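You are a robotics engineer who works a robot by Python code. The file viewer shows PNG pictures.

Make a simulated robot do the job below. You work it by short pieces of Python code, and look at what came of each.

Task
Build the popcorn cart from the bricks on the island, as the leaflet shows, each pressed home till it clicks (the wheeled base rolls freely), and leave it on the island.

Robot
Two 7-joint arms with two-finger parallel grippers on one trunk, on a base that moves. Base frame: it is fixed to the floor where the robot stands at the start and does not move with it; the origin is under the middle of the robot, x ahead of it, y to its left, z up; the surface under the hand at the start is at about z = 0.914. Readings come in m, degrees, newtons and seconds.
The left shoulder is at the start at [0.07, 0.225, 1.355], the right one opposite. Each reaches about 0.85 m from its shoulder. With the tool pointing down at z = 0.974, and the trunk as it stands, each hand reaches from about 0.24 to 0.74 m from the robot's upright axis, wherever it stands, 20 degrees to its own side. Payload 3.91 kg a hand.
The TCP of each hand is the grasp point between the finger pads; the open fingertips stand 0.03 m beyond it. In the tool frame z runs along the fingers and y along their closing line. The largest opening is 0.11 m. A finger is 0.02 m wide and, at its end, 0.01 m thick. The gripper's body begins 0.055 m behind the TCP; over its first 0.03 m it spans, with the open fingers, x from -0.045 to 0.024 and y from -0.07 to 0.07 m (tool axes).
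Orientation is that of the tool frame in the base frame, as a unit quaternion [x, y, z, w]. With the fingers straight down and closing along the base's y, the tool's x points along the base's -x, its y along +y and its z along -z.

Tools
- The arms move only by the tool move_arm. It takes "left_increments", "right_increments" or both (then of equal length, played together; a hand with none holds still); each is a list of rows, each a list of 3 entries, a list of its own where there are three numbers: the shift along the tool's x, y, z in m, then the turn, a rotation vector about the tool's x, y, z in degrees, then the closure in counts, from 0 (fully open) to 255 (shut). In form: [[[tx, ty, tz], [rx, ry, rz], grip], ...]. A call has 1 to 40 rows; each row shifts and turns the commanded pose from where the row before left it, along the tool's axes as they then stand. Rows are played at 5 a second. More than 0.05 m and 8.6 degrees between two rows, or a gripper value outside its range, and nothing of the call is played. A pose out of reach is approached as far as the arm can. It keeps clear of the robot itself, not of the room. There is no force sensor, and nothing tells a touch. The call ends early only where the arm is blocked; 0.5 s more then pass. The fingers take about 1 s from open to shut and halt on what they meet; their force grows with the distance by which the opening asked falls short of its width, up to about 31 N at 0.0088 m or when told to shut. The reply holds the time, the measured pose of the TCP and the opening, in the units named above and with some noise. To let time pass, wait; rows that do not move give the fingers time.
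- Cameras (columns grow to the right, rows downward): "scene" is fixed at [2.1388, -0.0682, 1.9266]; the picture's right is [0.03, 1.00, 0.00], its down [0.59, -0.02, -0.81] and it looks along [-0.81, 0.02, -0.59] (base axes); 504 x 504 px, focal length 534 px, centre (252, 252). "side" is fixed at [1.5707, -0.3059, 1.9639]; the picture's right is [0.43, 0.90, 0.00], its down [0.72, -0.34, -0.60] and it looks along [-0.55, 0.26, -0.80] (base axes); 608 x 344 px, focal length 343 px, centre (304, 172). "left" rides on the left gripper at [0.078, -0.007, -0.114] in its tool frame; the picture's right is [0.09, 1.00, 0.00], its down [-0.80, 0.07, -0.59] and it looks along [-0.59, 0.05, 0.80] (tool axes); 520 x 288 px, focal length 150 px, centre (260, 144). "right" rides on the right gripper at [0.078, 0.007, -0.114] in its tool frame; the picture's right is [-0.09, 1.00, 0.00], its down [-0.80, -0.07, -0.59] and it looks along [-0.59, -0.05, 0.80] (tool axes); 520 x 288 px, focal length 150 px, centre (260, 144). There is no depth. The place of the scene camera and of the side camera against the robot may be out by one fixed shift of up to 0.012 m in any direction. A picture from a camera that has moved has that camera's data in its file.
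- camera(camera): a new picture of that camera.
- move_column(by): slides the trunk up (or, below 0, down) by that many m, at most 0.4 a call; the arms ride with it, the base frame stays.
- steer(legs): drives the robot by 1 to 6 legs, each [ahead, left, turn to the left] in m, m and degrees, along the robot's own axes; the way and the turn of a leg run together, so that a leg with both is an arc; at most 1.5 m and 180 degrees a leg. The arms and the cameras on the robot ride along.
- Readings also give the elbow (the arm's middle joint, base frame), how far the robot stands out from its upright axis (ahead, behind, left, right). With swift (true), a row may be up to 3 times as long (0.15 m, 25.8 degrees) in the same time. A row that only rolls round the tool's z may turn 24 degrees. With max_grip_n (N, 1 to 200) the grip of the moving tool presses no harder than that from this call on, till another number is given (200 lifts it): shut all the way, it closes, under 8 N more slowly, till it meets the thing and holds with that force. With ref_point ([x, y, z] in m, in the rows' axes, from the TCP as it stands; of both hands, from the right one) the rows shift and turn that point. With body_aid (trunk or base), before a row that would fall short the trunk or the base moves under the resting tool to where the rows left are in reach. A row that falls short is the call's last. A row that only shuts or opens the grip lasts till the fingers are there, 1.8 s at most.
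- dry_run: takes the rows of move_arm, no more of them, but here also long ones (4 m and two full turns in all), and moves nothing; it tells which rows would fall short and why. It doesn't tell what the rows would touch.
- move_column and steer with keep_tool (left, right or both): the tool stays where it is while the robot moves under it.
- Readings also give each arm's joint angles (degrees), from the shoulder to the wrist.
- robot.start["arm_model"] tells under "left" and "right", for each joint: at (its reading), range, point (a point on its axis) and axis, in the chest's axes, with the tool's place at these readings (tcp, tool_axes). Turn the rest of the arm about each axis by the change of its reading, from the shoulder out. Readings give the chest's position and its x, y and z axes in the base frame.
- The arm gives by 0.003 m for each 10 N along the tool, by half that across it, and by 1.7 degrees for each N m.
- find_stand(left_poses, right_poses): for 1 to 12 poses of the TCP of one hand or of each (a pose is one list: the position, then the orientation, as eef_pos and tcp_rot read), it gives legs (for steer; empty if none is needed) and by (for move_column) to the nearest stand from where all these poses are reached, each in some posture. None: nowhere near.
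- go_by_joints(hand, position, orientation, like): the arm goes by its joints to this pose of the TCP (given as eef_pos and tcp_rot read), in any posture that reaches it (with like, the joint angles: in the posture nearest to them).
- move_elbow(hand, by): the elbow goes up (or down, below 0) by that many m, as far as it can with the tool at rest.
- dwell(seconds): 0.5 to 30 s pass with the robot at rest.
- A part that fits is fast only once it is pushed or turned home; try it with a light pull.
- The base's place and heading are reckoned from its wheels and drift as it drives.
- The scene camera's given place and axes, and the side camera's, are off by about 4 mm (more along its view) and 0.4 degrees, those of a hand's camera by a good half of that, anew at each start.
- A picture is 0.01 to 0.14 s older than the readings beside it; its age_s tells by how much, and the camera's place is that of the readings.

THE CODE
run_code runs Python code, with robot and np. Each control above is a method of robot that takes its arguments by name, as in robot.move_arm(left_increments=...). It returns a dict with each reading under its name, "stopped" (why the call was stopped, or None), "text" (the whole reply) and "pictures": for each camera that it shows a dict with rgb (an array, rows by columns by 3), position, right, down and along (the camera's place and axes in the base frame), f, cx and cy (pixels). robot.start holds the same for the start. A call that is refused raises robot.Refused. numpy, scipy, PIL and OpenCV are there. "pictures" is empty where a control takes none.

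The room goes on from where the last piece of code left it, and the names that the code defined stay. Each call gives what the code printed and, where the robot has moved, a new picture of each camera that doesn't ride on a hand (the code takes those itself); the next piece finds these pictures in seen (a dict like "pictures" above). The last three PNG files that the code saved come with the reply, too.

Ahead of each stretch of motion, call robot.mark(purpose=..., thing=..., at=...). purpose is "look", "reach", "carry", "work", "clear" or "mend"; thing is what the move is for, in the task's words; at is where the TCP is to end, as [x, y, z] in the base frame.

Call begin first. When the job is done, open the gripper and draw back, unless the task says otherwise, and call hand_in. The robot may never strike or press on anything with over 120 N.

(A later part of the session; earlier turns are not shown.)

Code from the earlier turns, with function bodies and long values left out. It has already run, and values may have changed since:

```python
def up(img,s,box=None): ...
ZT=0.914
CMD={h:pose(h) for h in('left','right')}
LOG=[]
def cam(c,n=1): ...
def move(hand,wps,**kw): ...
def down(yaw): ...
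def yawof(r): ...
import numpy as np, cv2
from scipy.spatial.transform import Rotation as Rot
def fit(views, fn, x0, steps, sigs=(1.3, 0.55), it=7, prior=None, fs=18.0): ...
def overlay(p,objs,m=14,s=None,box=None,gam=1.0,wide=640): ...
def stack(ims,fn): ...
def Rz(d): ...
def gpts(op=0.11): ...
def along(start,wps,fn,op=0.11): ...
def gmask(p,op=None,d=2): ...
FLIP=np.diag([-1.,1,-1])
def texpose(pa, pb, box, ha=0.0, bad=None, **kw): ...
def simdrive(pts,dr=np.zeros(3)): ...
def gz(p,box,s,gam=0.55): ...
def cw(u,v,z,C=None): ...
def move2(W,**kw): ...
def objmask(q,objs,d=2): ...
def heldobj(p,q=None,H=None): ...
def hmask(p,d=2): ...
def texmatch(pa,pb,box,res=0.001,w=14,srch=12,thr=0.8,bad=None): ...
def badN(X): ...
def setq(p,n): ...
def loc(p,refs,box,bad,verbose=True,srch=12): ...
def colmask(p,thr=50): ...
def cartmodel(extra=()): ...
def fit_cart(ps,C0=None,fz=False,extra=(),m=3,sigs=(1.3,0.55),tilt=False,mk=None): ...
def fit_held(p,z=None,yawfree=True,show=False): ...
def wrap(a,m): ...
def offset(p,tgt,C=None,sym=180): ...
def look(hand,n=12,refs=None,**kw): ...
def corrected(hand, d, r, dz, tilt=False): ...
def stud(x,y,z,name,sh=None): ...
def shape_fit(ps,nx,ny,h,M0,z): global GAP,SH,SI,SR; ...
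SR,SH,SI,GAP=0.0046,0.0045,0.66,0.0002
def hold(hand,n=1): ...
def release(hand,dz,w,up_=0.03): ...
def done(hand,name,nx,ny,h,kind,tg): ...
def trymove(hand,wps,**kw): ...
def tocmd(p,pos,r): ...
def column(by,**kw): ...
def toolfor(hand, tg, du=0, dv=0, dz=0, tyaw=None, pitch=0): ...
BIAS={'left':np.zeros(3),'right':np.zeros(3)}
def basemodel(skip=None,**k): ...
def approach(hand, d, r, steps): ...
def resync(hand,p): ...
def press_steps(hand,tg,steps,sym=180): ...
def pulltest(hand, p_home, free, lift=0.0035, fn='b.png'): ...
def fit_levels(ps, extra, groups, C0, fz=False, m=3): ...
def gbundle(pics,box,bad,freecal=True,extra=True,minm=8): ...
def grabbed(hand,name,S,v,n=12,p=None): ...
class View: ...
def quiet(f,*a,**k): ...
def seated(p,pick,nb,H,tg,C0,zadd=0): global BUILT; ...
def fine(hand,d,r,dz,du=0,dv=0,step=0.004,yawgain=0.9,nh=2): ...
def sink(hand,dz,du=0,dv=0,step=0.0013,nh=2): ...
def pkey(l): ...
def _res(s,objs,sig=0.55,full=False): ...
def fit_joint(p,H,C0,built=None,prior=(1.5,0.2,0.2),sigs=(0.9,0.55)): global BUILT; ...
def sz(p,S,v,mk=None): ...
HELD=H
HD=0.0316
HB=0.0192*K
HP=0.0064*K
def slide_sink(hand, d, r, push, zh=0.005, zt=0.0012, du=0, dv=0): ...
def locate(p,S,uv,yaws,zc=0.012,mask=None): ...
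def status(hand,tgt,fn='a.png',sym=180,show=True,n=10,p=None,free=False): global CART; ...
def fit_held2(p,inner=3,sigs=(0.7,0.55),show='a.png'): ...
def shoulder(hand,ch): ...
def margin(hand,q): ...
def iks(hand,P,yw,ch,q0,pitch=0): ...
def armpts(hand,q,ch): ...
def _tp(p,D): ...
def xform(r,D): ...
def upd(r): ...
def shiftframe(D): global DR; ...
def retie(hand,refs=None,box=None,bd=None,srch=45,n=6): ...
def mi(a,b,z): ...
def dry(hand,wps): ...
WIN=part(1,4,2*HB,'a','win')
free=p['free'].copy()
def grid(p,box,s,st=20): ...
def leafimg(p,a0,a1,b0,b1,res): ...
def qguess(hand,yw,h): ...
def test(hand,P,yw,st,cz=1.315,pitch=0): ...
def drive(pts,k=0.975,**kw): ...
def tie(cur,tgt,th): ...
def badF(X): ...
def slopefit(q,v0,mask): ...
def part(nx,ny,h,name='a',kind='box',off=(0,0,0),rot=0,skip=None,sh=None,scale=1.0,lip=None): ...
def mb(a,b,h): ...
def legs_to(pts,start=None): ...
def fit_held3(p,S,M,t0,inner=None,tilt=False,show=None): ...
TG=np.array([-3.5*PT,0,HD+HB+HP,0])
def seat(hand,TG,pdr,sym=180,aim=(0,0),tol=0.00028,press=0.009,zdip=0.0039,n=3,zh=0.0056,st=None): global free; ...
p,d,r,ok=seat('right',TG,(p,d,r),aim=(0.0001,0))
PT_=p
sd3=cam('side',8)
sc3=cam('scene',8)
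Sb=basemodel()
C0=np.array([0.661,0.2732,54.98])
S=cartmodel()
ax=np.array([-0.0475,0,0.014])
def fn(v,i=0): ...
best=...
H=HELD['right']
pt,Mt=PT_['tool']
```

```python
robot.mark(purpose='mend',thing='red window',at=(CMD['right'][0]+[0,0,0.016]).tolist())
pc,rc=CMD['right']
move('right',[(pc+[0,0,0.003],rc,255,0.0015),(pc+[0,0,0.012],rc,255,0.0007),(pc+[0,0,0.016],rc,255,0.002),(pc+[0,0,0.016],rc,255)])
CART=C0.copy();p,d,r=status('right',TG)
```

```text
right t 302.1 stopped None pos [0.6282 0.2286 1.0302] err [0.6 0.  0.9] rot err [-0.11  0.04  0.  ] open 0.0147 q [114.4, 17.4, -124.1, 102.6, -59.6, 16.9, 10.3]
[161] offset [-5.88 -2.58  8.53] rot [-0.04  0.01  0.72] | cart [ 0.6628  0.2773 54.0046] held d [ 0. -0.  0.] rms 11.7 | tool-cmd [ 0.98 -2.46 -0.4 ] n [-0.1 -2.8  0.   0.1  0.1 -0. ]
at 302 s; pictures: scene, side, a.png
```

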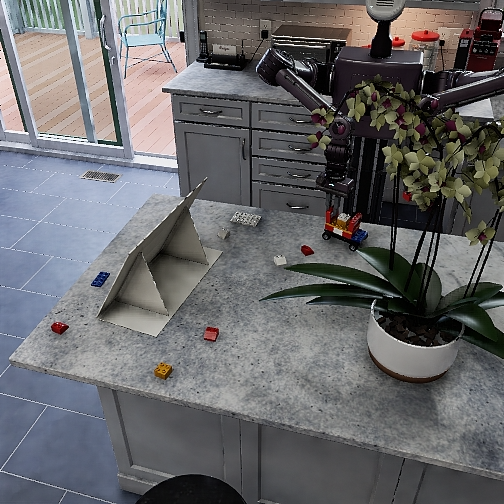

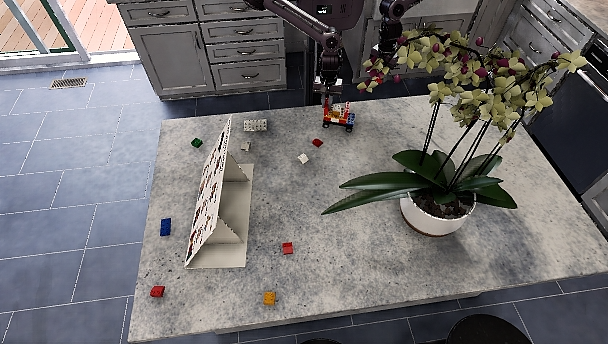

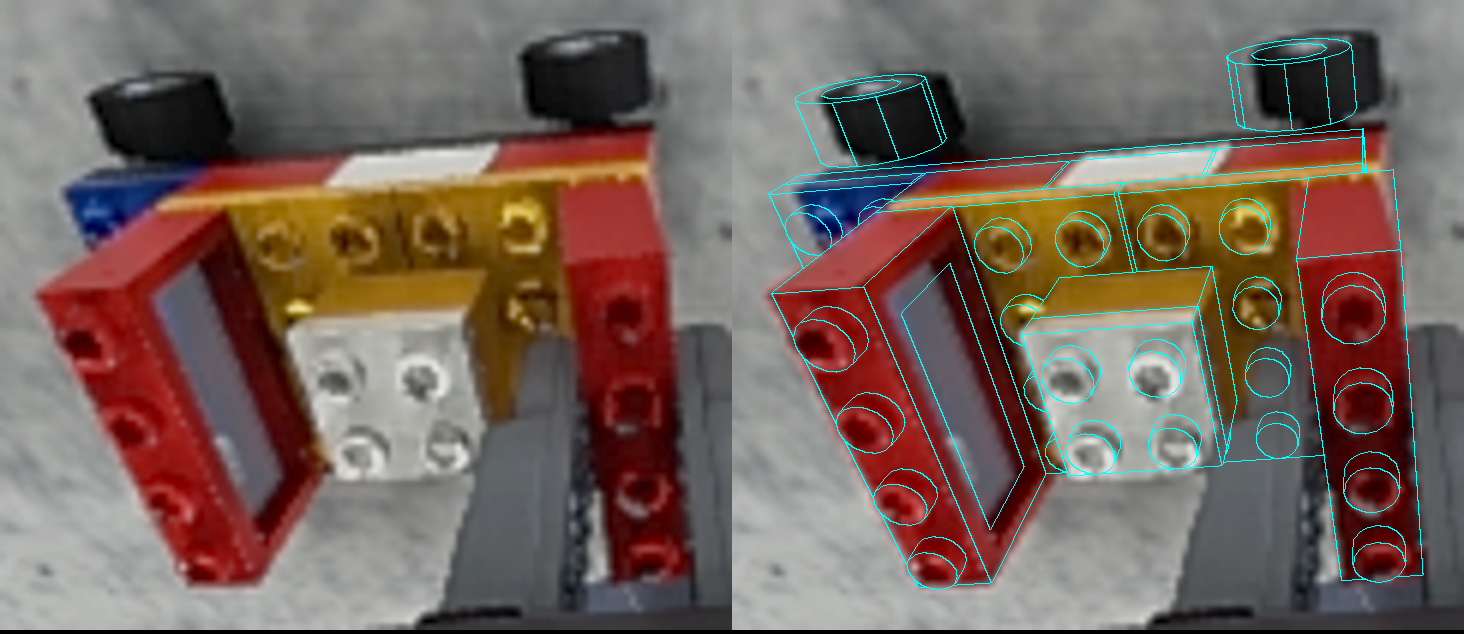

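```python
P2=p
sd3=cam('side',8);sc3=cam('scene',8)
stack([np.hstack([gz(sc3,(315,185,385,255),9,0.7),gz(sd3,(305,70,375,140),9,0.7)])],'b.png')
def fit6(p,C,z0=0,th0=0,show='a.png',extra=()):
    S=cartmodel(extra)
    def fn(v,i=0): return [(S,Rz(v[2])@Rot.from_euler('xy',v[4:6],degrees=True).as_matrix(),np.r_[v[:2],ZT+v[3]])]
    v=np.r_[C[:3],z0,0,th0];v,e=fit([View(p['q'],fn(v),m=5,mask=hmask(p,1))],fn,v,[4e-4,4e-4,.5,5e-4,.6,.6],sigs=(2,1.2,0.55));print('cart',v.round(4),round(e,1))
    o=fn(v);H=HELD[p['cam']];pt,Mt=p['tool']
    if H:
        X=pt+Mt@H['t'];Mh=Mt@H['M'];print('held in cart frame',((o[0][1].T@(X-o[0][2])-TG[:3])*1000).round(2),np.degrees(Rot.from_matrix(o[0][1].T@Mh).as_rotvec()).round(2));o=o+[(H['S'],Mh,X)]
    if show: stack([overlay(p['q'],o,gam=0.7,m=6,wide=700)],show)
    return v
v=fit6(P2,C0,0.004,4);fit_held3(P2,WIN,FLIP@Rz(-90),np.array([0,0,0.049]));fit_held3(LOG[157],WIN,FLIP@Rz(-90),np.array([0,0,0.049]))
```

```text
cart [ 0.659   0.2695 55.2733  0.004   0.008   4.8928] 9.5
held in cart frame [-2.4  0.1 -0.2] [-0.03 -4.88 -0.54]
161 [ 0.14 -0.   44.92] [-0.89] 8.2
157 [-0.91 -0.01 50.9 ] [-0.56] 9.6
at 302 s; pictures: b.png, a.png
```

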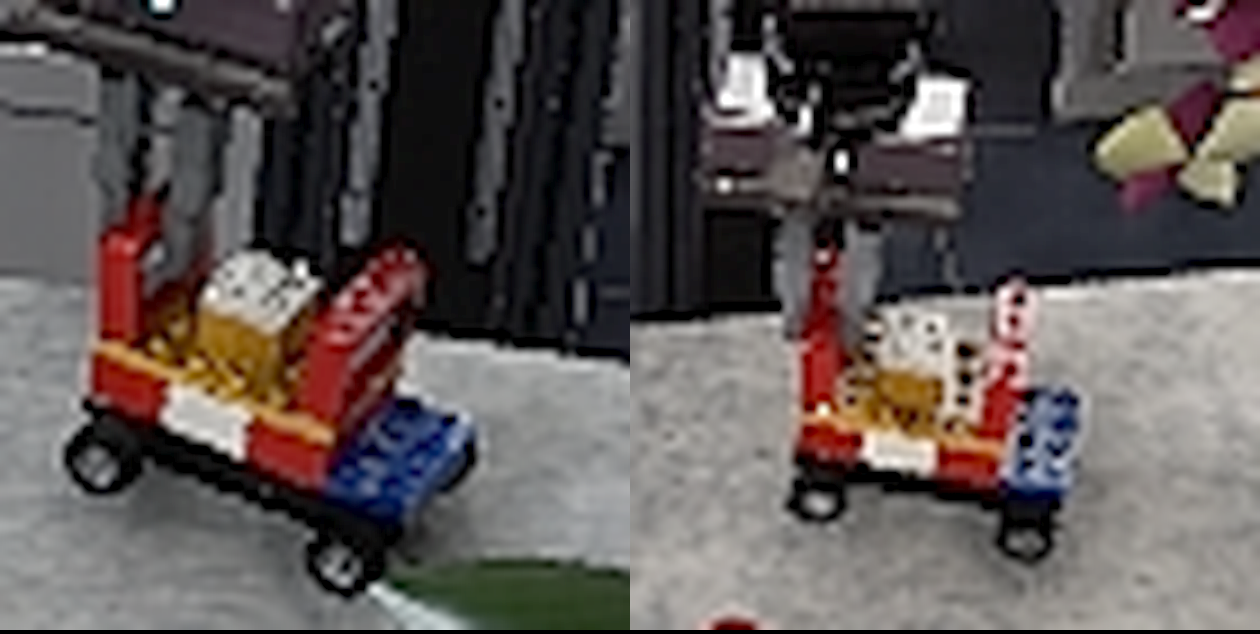

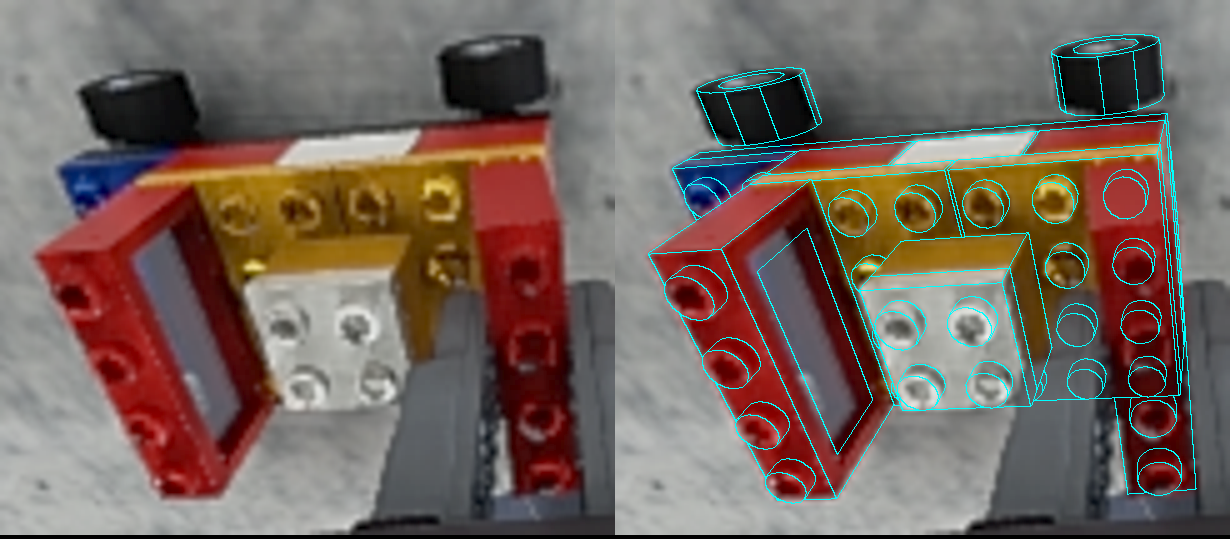

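```python
def fit_seat(p,v6,nx,ny,h,kind,TG,show='a.png',mask=None,free=(0,1,2,4)):
    S=cartmodel();Sp=part(nx,ny,h,'a',kind)
    def fn(v,i=0):
        M=Rz(v[2])@Rot.from_euler('xy',v[4:6],degrees=True).as_matrix();c=np.r_[v[:2],ZT+v[3]];w=np.zeros(6);w[list(free)]=v[6:]
        return [(S,M,c),(Sp,M@Rot.from_rotvec(np.radians(w[3:])).as_matrix()@Rz(TG[3]),c+M@(TG[:3]+w[:3]/1000),1)]
    v=np.r_[v6,np.zeros(len(free))];v,e=fit([View(p['q'],fn(v),m=4,mask=gmask(p,d=1) if mask is None else mask)],fn,v,[4e-4,4e-4,.5,5e-4,.6,.6]+[.4 if k<3 else .7 for k in free],sigs=(1.0,0.55))
    print('cart',v[:6].round(4),'part',dict(zip(free,v[6:].round(2).tolist())),round(e,1))
    if show: stack([overlay(p['q'],fn(v),gam=0.7,m=6,wide=760)],show)
    return v
w=fit_seat(P2,v,1,4,2*HB,'win',TG,free=(0,2,4));w=fit_seat(P2,v,1,4,2*HB,'win',TG,free=(2,))
```

```text
cart [ 0.6588  0.2696 55.291   0.0039  0.1291  4.8931] part {0: -0.22, 2: 3.9, 4: -8.78} 9.3
cart [ 0.6591  0.2696 55.2452  0.0039 -0.0692  4.7083] part {2: 5.44} 9.6
at 302 s; pictures: a.png
```

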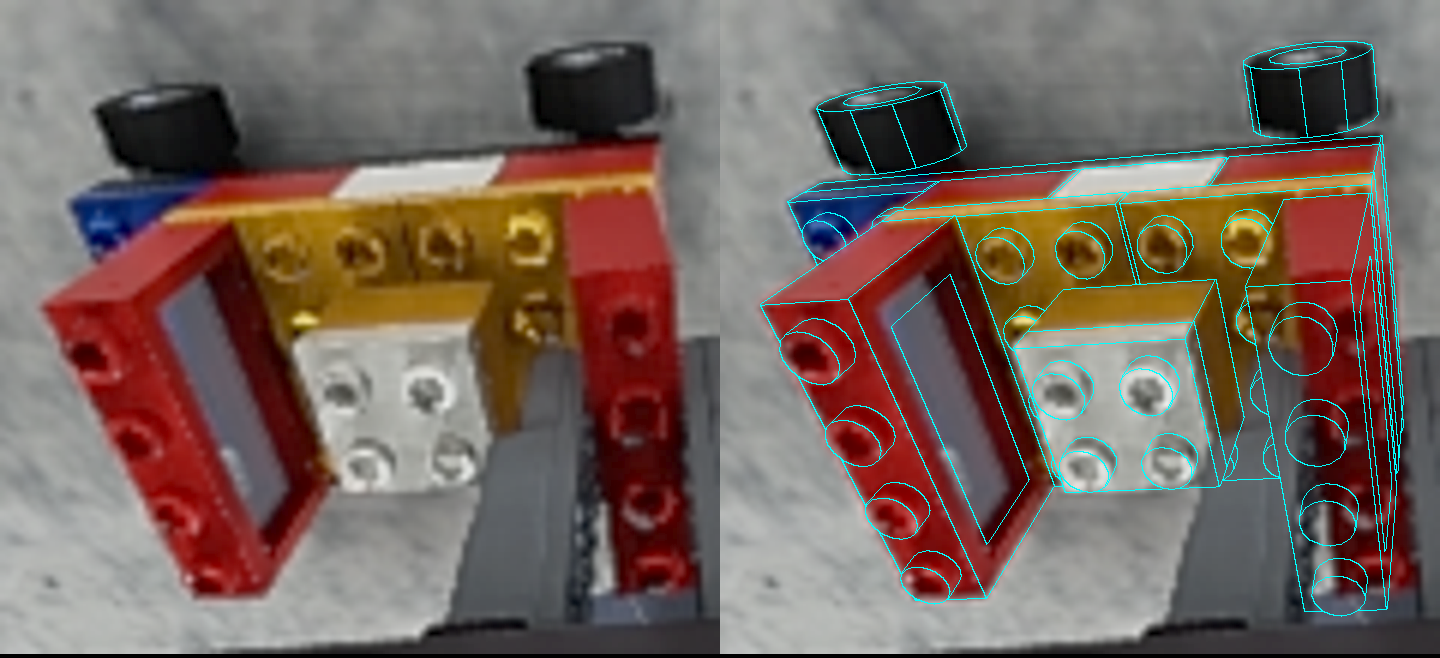

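```python
sink('right',0.0066,step=0.0012)
P3=look('right');v=fit6(P3,C0,0.001,1,show=None);w=fit_seat(P3,v,1,4,2*HB,'win',TG,free=(0,2,4))
```

```text
right t 303.8 stopped None pos [0.6279 0.2284 1.0225] err [ 0.3 -0.2 -0.2] rot err [-0.11  0.04  0.11] open 0.0147 q [113.5, 17.3, -124.4, 102.3, -59.1, 16.2, 10.2]
loc 164 447 n [ 0.65 -2.64  0.08  0.01  0.07 -0.1 ] res 0.09 tool [0.6287 0.2259 1.0223] -cmd [ 1.04 -2.65 -0.39] [ 0.06 -0.04 -0.07]
cart [ 0.6613  0.2727 55.3469  0.0003 -0.1292  1.3722] 9.9
held in cart frame [-2.69  0.03  0.22] [ 0.13 -1.45 -0.59]
cart [ 0.6613  0.2727 55.3311  0.0002 -0.1644  1.4123] part {0: -0.97, 2: 6.38, 4: -4.69} 9.6
at 304 s; pictures: scene, side, a.png
```

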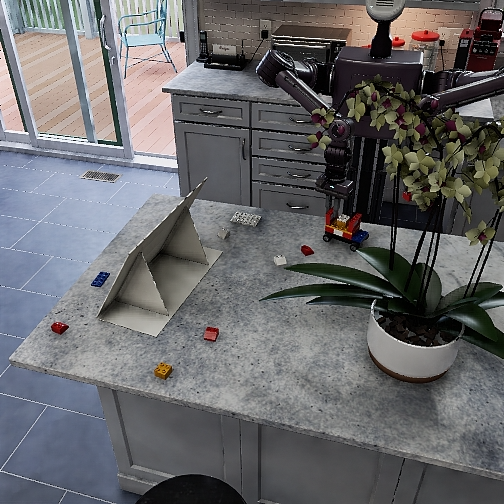

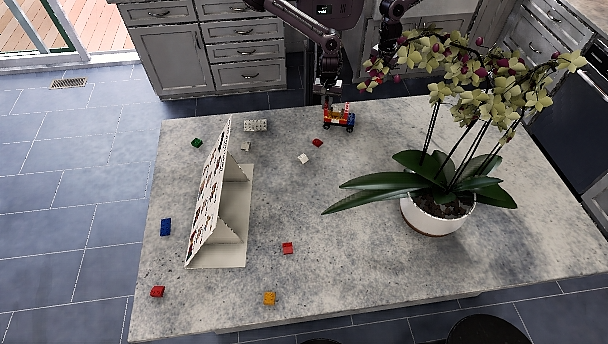

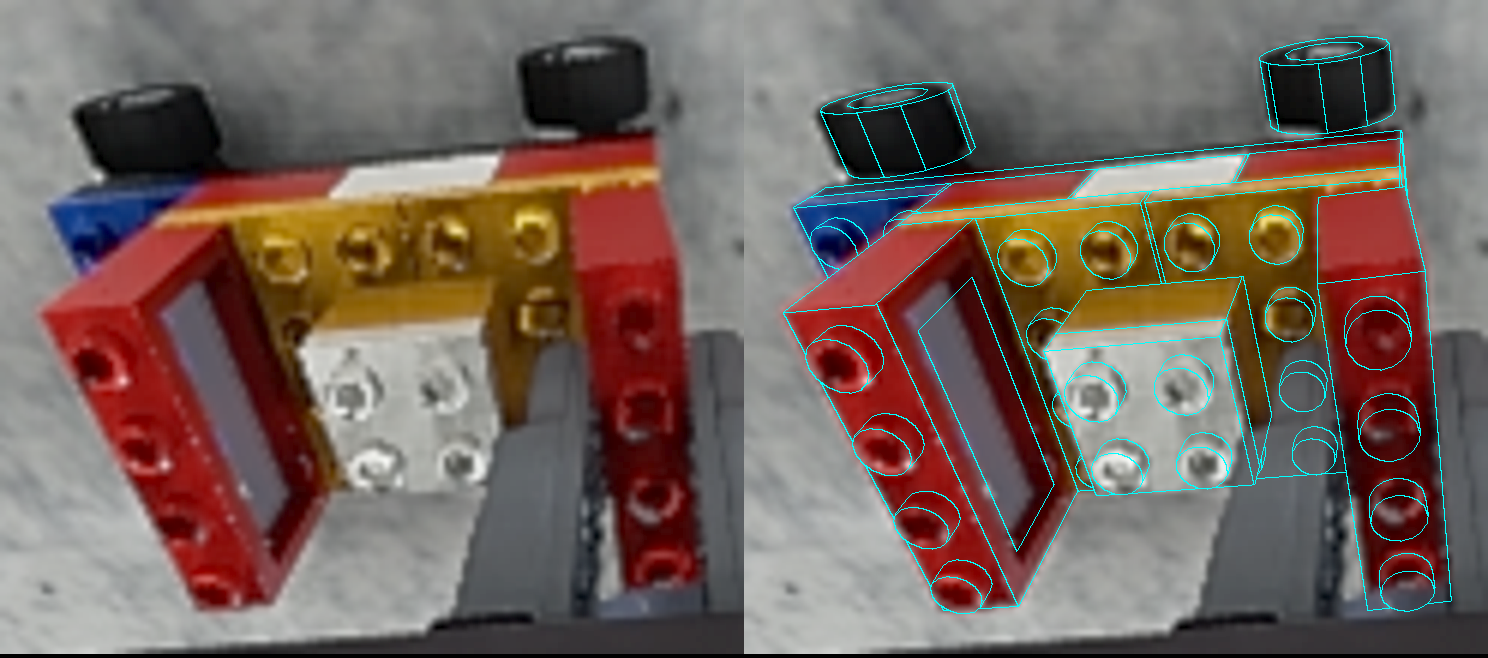

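```python
bx=(236,78,282,164)
stack([np.hstack([gz(x,bx,8,0.6) for x in(LOG[156],LOG[157],PT_,P2,P3)])],'a.png')
bx=(240,80,276,112)
stack([np.hstack([gz(x,bx,11,0.6) for x in(LOG[157],P2,P3,LOG[132])]),np.hstack([gz(x,bx,11,0.6) for x in(LOG[156],PT_,LOG[131],LOG[133])])],'b.png')
L65=cam('left',8);up(L65['rgb'],2).save('c.png')
```

```text
at 304 s; pictures: a.png, b.png, c.png
```

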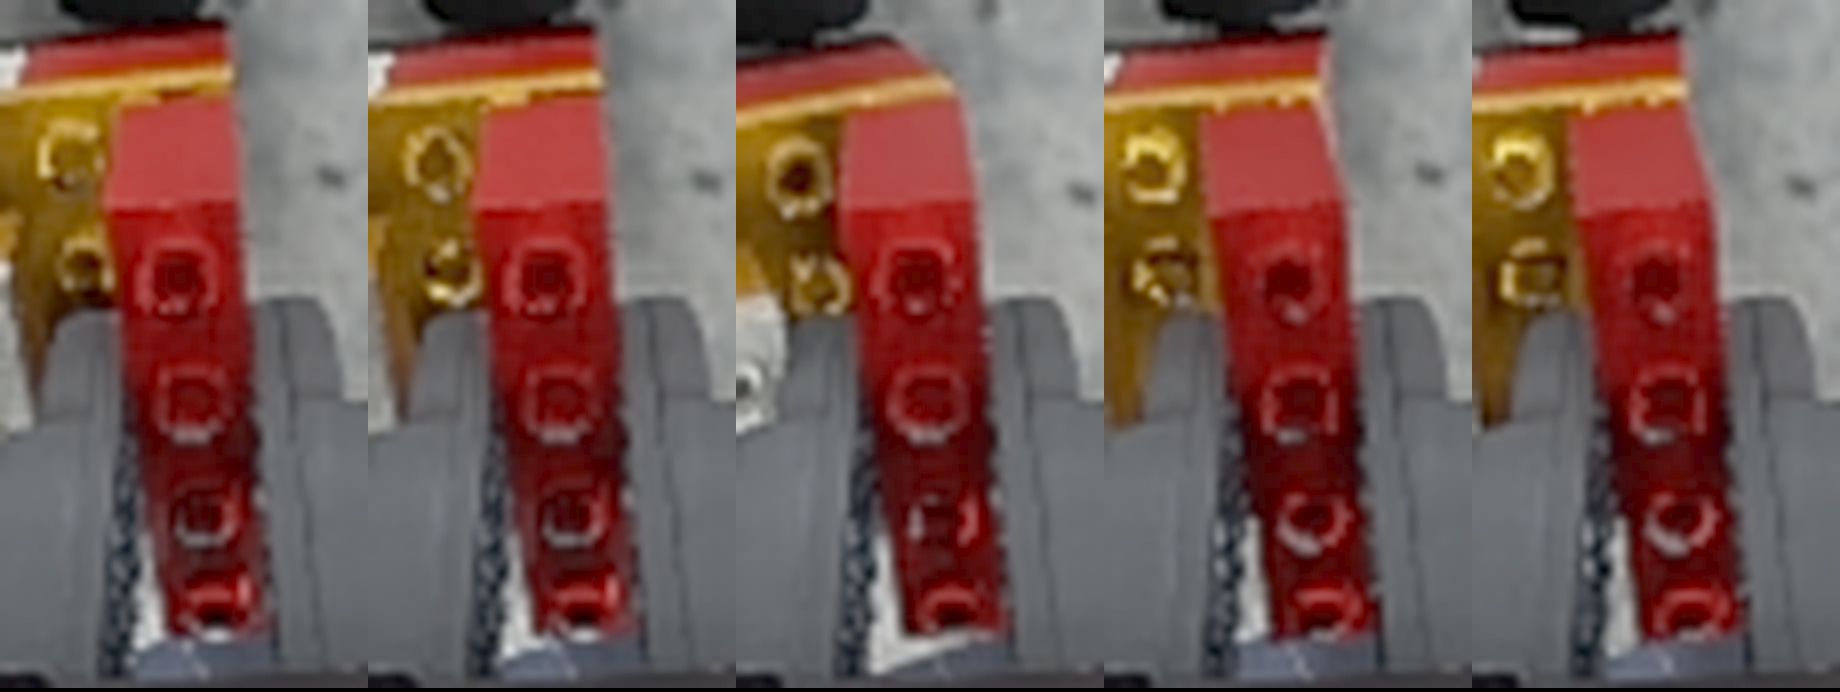

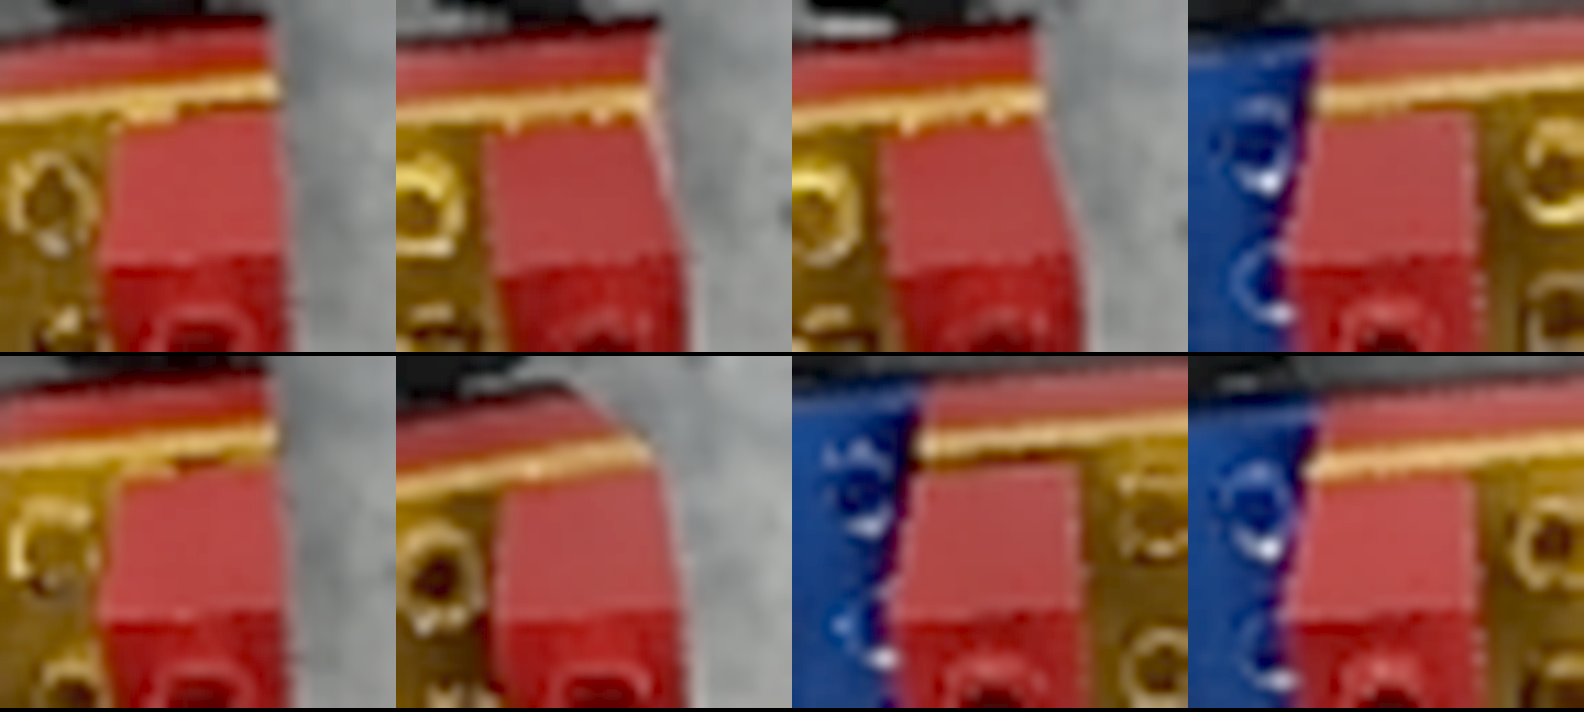

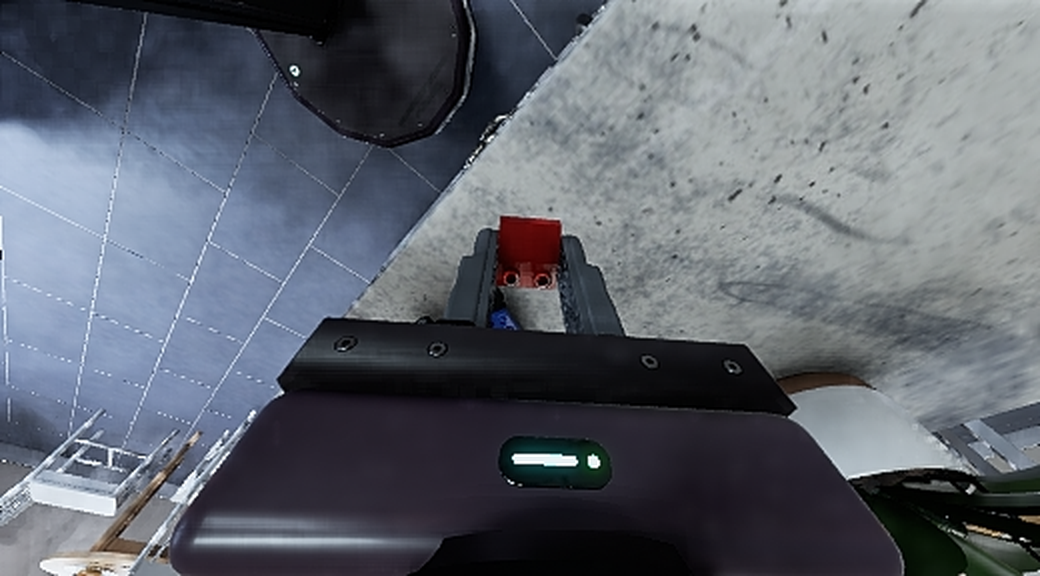

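```python
CART=np.array([0.6613,0.2727,55.33])
BIAS['left']=np.array([-0.0005,0.0,-0.003])
TL=np.array([0.071,0.008,HD+HP+SH,180])
pl,rl=toolfor('left',TL,dz=0.012,du=0.004,tyaw=-180);print(pl)
U_=Rz(CART[2])[:,0]
wl=[(pl+U_*0.03+[0,0,0.03],down(yawof(rl)+8),255),(pl,rl,255,0.015),(pl,rl,255)]
print(dry('left',wl+[(pl-U_*0.004-[0,0,0.014],rl,255)]))
def hpts(h,pose_=None,op=0.031):
    p_,r_=CMD[h] if pose_ is None else pose_;return r_.apply(gpts(op))+p_
from scipy.spatial import cKDTree
T_=cKDTree(hpts('right',op=0.015));print('hand-hand',along(CMD['left'],wl+[(pl-U_*0.004-[0,0,0.014],rl,255)],lambda X:T_.query(X)[0].min(),0.031))
```

```text
[0.6987 0.3402 1.0087]
every row is in reach
hand-hand [np.float64(0.053), np.float64(0.026), np.float64(0.026), np.float64(0.022)]
at 304 s; pictures: scene, side
```

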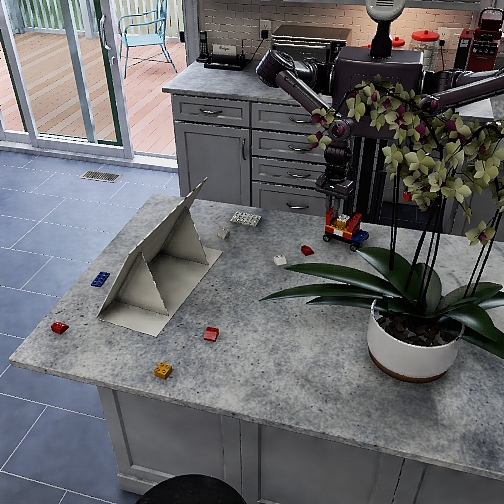

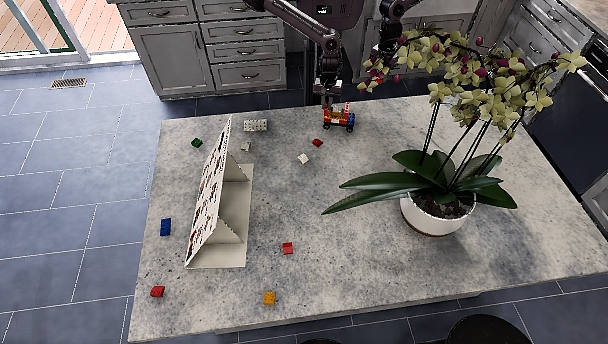

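```python
robot.mark(purpose='mend',thing='wheeled base',at=(pl-[0,0,0.012]).tolist())
pc,rc=CMD['right']
r=move2({'left':wl,'right':[(pc-[0,0,0.001],rc,255)]})
L66=look('left');up(L66['rgb'],2.5).save('b.png')
v,e,o=fit_cart([L66]);print(v,e);CART=v[:3].copy();dl,_=offset(L66,TL)
P4=look('right');v6=fit6(P4,CART,0.0,0)
```

```text
left t 307.0 stopped None pos [0.6994 0.3422 1.0087] err [ 0.7  2.1 -0. ] rot err [-0.    0.26  0.  ] open 0.0304 q [111.0, 13.8, -126.6, 93.6, -57.5, 18.4, 61.5]
right t 307.0 stopped None pos [0.6285 0.2272 1.0218] err [ 0.9 -1.4  0.1] rot err [-0.   -0.    0.11] open 0.0146 q [113.3, 17.2, -124.5, 102.3, -59.0, 15.9, 10.2]
loc 166 597 n [ 1.48 -3.54 -1.11 -0.04  0.    0.01] res 0.07 tool [0.6989 0.338  1.0089] -cmd [ 0.15 -2.17  0.2 ] [ 0.01  0.29 -0.03]
[ 0.6622  0.2735 55.0899] 3.612871441182449
offset uvz mm [ 1.29 -1.07 15.2 ] rot [0.25 0.16 0.21]
loc 167 318 n [ 0.98 -2.61  0.34  0.02  0.04 -0.01] res 0.06 tool [0.6289 0.2256 1.0214] -cmd [ 1.26 -3.   -0.27] [ 0.08 -0.03 -0.06]
cart [ 0.6619  0.2725 55.3329 -0.0005 -0.4437  1.1282] 11.5
held in cart frame [-2.82 -0.1   0.45] [ 0.48 -1.21 -0.57]
at 307 s; pictures: scene, side, b.png, a.png
```

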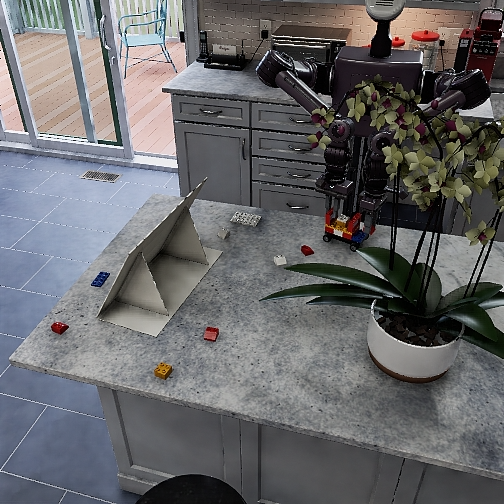

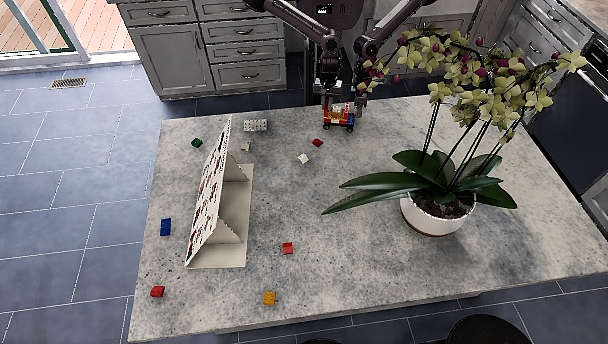

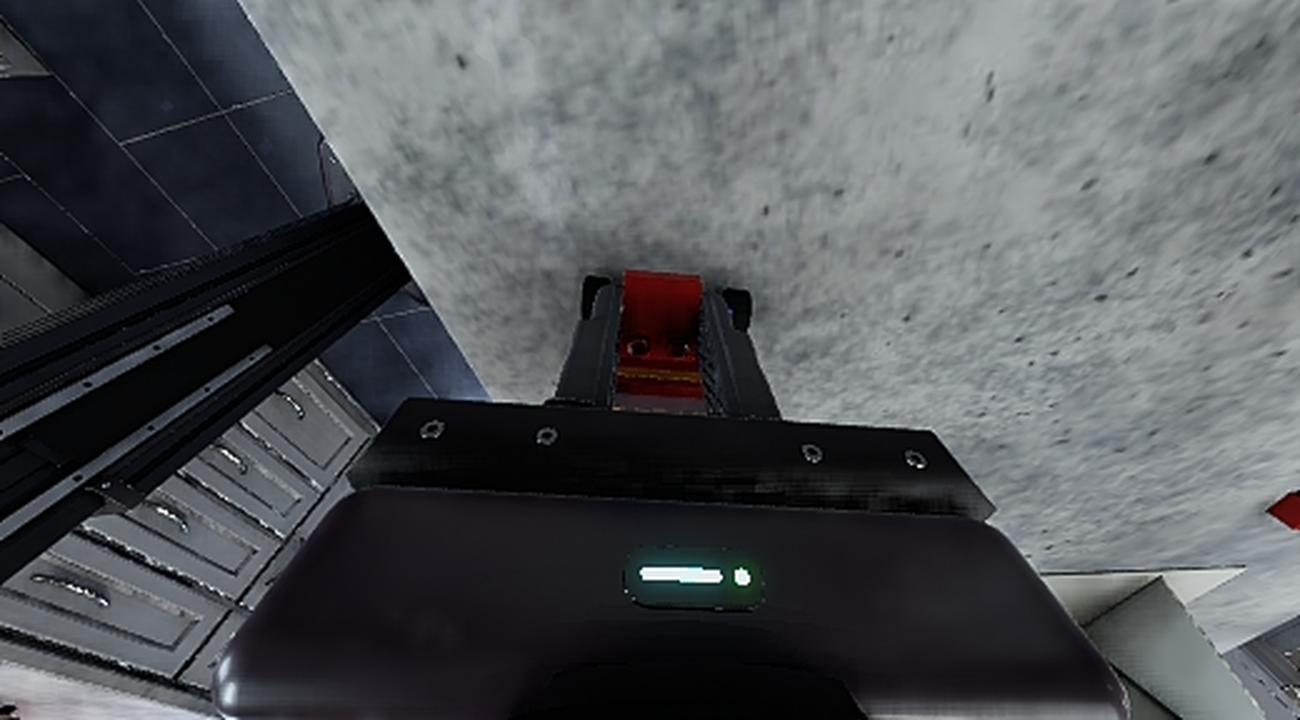

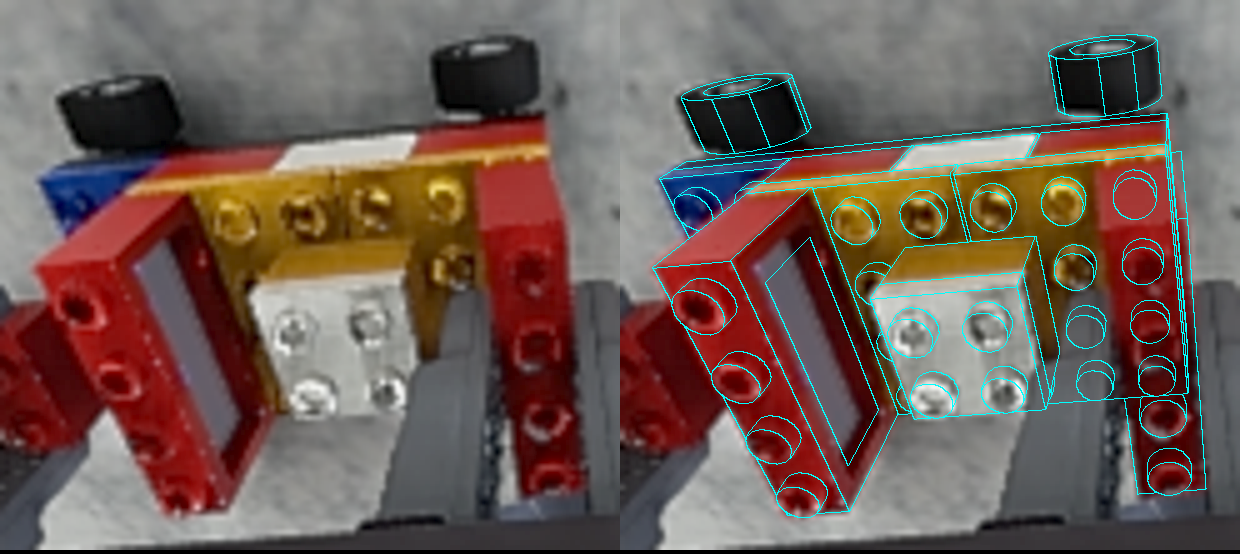

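```python
pl0,rl0=CMD['left'];pl1=pl0+Rz(CART[2])@[-0.0003,0.001,0]
move('left',[(pl1-[0,0,0.012],rl0,255,0.006),(pl1-[0,0,0.0168],rl0,255,0.0016),(pl1-[0,0,0.0168],rl0,255)])
L67=look('left');offset(L67,TL)
robot.mark(purpose='mend',thing='red window',at=CMD['right'][0].tolist())
pc,rc=CMD['right'];foot=pc+rc.apply([0,0,0.048]);Rr=Rot.from_rotvec(Rz(CART[2])[:,1]*np.radians(4.4))
p1=foot+Rr.apply(pc-foot)-[0,0,0.0008]
move('right',[(p1,Rr*rc,255,0.001),(p1,Rr*rc,255),(p1,Rr*rc,255)])
P5=look('right');v6=fit6(P5,CART,0.0,0)
stack([np.hstack([gz(x,(236,78,282,164),8,0.6) for x in(LOG[157],P4,P5)])],'b.png')
```

```text
left t 308.5 stopped None pos [0.6983 0.3393 0.9919] err [ 0.5 -1.2 -0. ] rot err [-0.    0.26  0.  ] open 0.0304 q [108.8, 13.2, -127.2, 92.6, -56.5, 16.9, 61.5]
loc 168 581 n [ 1.19 -2.71  0.33 -0.12  0.1  -0.16] res 0.07 tool [0.6979 0.3371 0.9927] -cmd [ 0.13 -3.42  0.78] [ 0.01  0.3  -0.02]
offset uvz mm [-0.05 -0.77 -1.01] rot [0.25 0.16 0.22]
right t 310.0 stopped None pos [0.6297 0.2308 1.0221] err [-0.  -0.8  1.3] rot err [-0.01 -0.28 -0.24] open 0.0146 q [113.1, 12.5, -124.6, 98.9, -62.3, 18.4, 10.9]
loc 169 286 n [-0.06 -2.15  1.08 -0.05  0.07 -0.12] res 0.07 tool [0.6305 0.2293 1.0212] -cmd [ 0.72 -2.32  0.45] [ 0.01 -0.27 -0.28]
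cart [ 0.6619  0.2735 55.0036 -0.0002 -0.1177  0.5736] 11.3
held in cart frame [-2.82  0.01  0.64] [-0.1   3.67 -0.46]
at 310 s; pictures: scene, side, a.png, b.png
```

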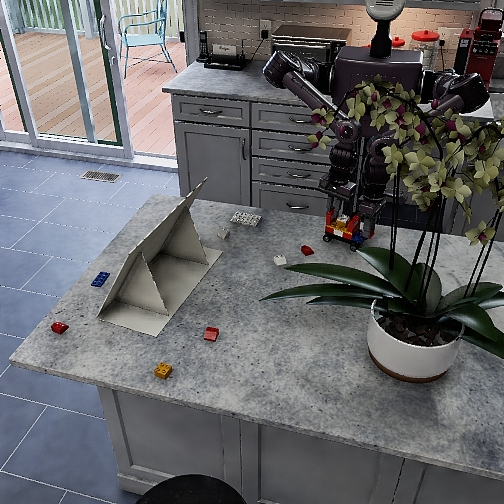

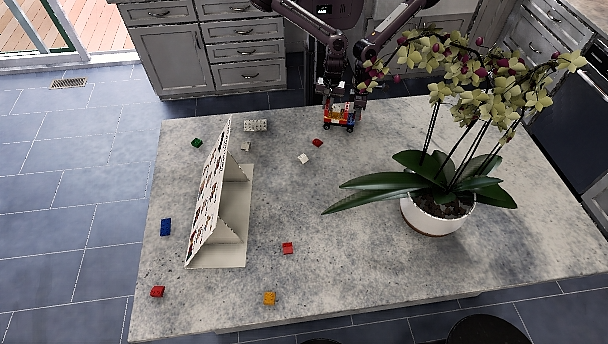

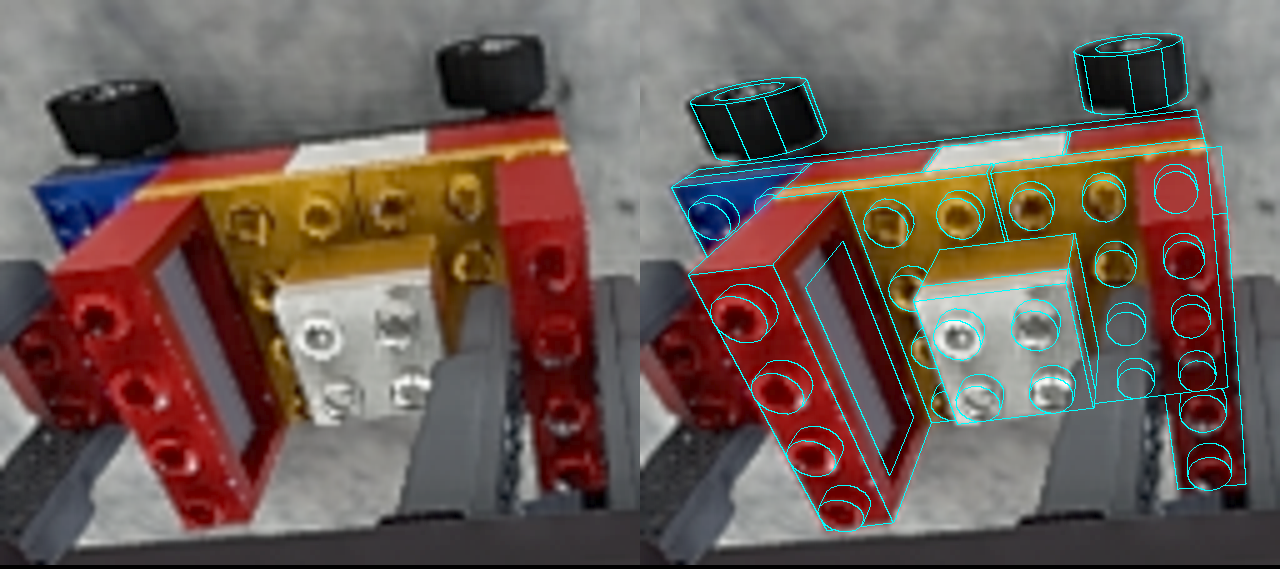

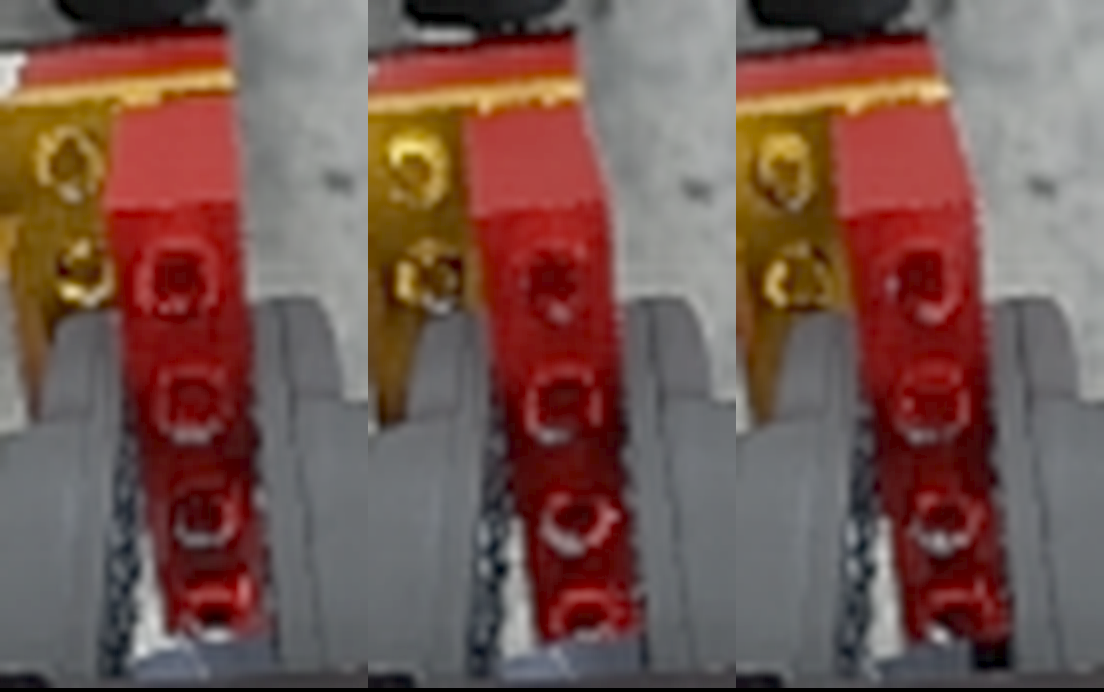

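```python
sink('left',0.0015,nh=0)
sink('right',0.0035,step=0.0012)
L68=look('left');offset(L68,TL)
P6=look('right');v6=fit6(P6,CART,0.0,0)
stack([np.hstack([gz(x,(236,78,282,164),8,0.6) for x in(P5,P6)])],'b.png')
```

```text
left t 310.6 stopped None pos [0.6981 0.3394 0.9919] err [ 0.3 -1.1  1.5] rot err [-0.16  0.31 -0.15] open 0.0304 q [108.8, 13.3, -127.1, 92.7, -56.4, 16.8, 61.4]
right t 311.7 stopped None pos [0.6297 0.2325 1.0222] err [0.  0.9 4.9] rot err [-0.15 -0.35 -0.23] open 0.0146 q [113.0, 12.4, -124.6, 98.7, -62.3, 18.3, 10.8]
loc 170 580 n [ 0.14 -2.51 -0.54 -0.01  0.08 -0.15] res 0.07 tool [0.6979 0.3376 0.9927] -cmd [ 0.13 -2.86  2.28] [-0.13  0.23  0.02]
offset uvz mm [ 0.36 -0.53 -1.01] rot [0.12 0.24 0.26]
loc 171 287 n [-0.05 -1.75  0.98  0.08  0.08 -0.02] res 0.07 tool [0.6306 0.2299 1.0211] -cmd [ 0.9  -1.72  3.88] [-0.03 -0.4  -0.29]
cart [ 0.662   0.2738 54.9145 -0.0002 -0.0364  0.7467] 10.4
held in cart frame [-2.73 -0.01  0.38] [-0.31  3.44 -0.39]
at 312 s; pictures: scene, side, a.png, b.png
```

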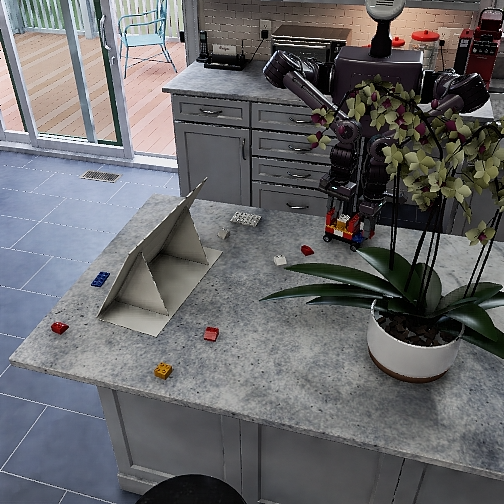

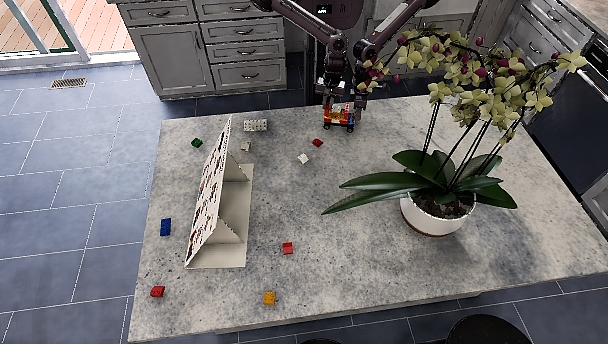

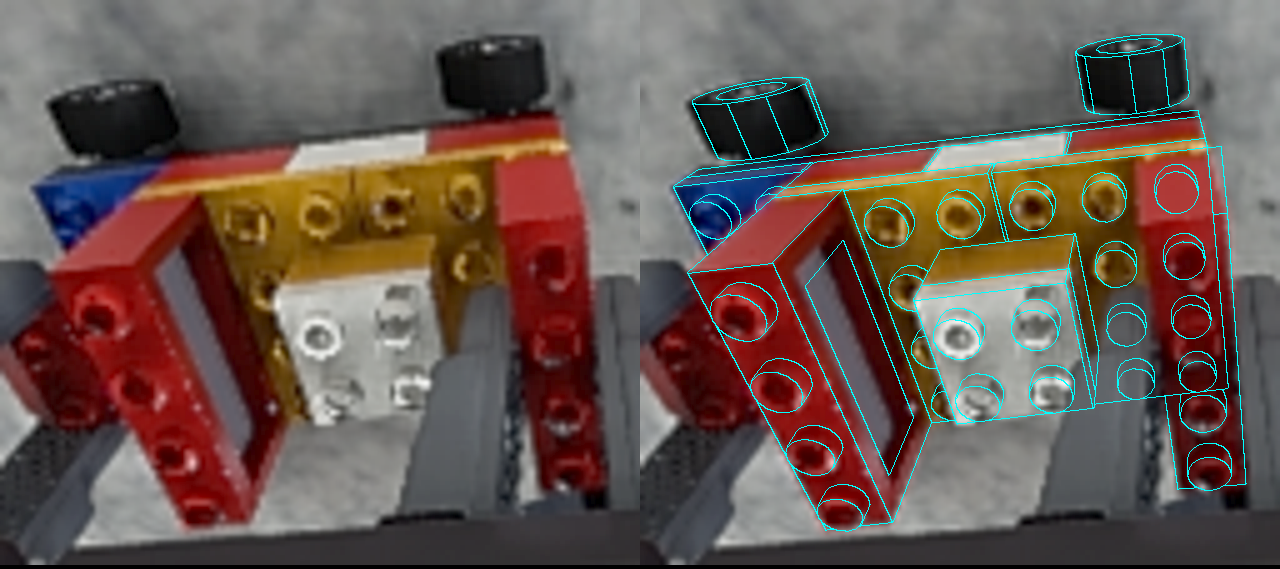

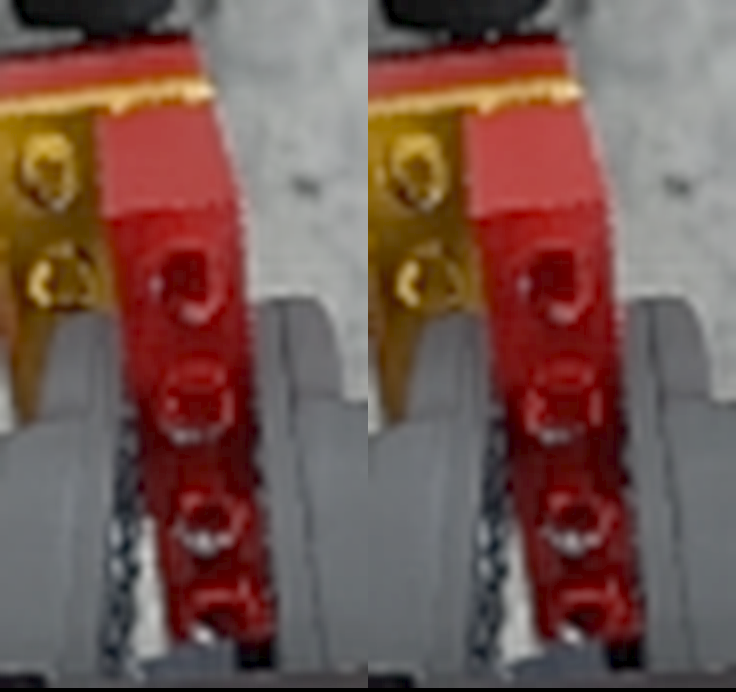

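```python
robot.mark(purpose='work',thing='red window',at=CMD['right'][0].tolist())
sink('right',0.006,step=0.0012)
L69=look('left');offset(L69,TL)
P7=look('right');v6=fit6(P7,CART,0.0,0)
stack([np.hstack([gz(x,(236,78,282,164),8,0.6) for x in(P6,P7,LOG[133])])],'b.png')
```

```text
right t 313.2 stopped None pos [0.6304 0.232  1.0202] err [0.7 0.4 8.9] rot err [ 0.1  -0.31 -0.24] open 0.0146 q [112.6, 12.4, -124.8, 98.2, -62.1, 18.2, 10.4]
loc 172 581 n [ 0.38 -2.48 -0.14 -0.04  0.05 -0.07] res 0.08 tool [0.6975 0.3382 0.9926] -cmd [-0.25 -2.25  2.21] [-0.09  0.21  0.03]
offset uvz mm [ 0.68  0.14 -1.09] rot [0.12 0.2  0.27]
loc 173 286 n [ 1.08 -1.46 -0.05  0.06 -0.   -0.13] res 0.07 tool [0.6308 0.2301 1.0193] -cmd [ 1.09 -1.56  8.06] [ 0.1  -0.39 -0.21]
cart [ 0.6621  0.274  54.9765 -0.0001 -0.0134  0.7862] 10.8
held in cart frame [-2.6   0.05 -1.61] [-0.25  3.31 -0.37]
at 313 s; pictures: scene, side, a.png, b.png
```

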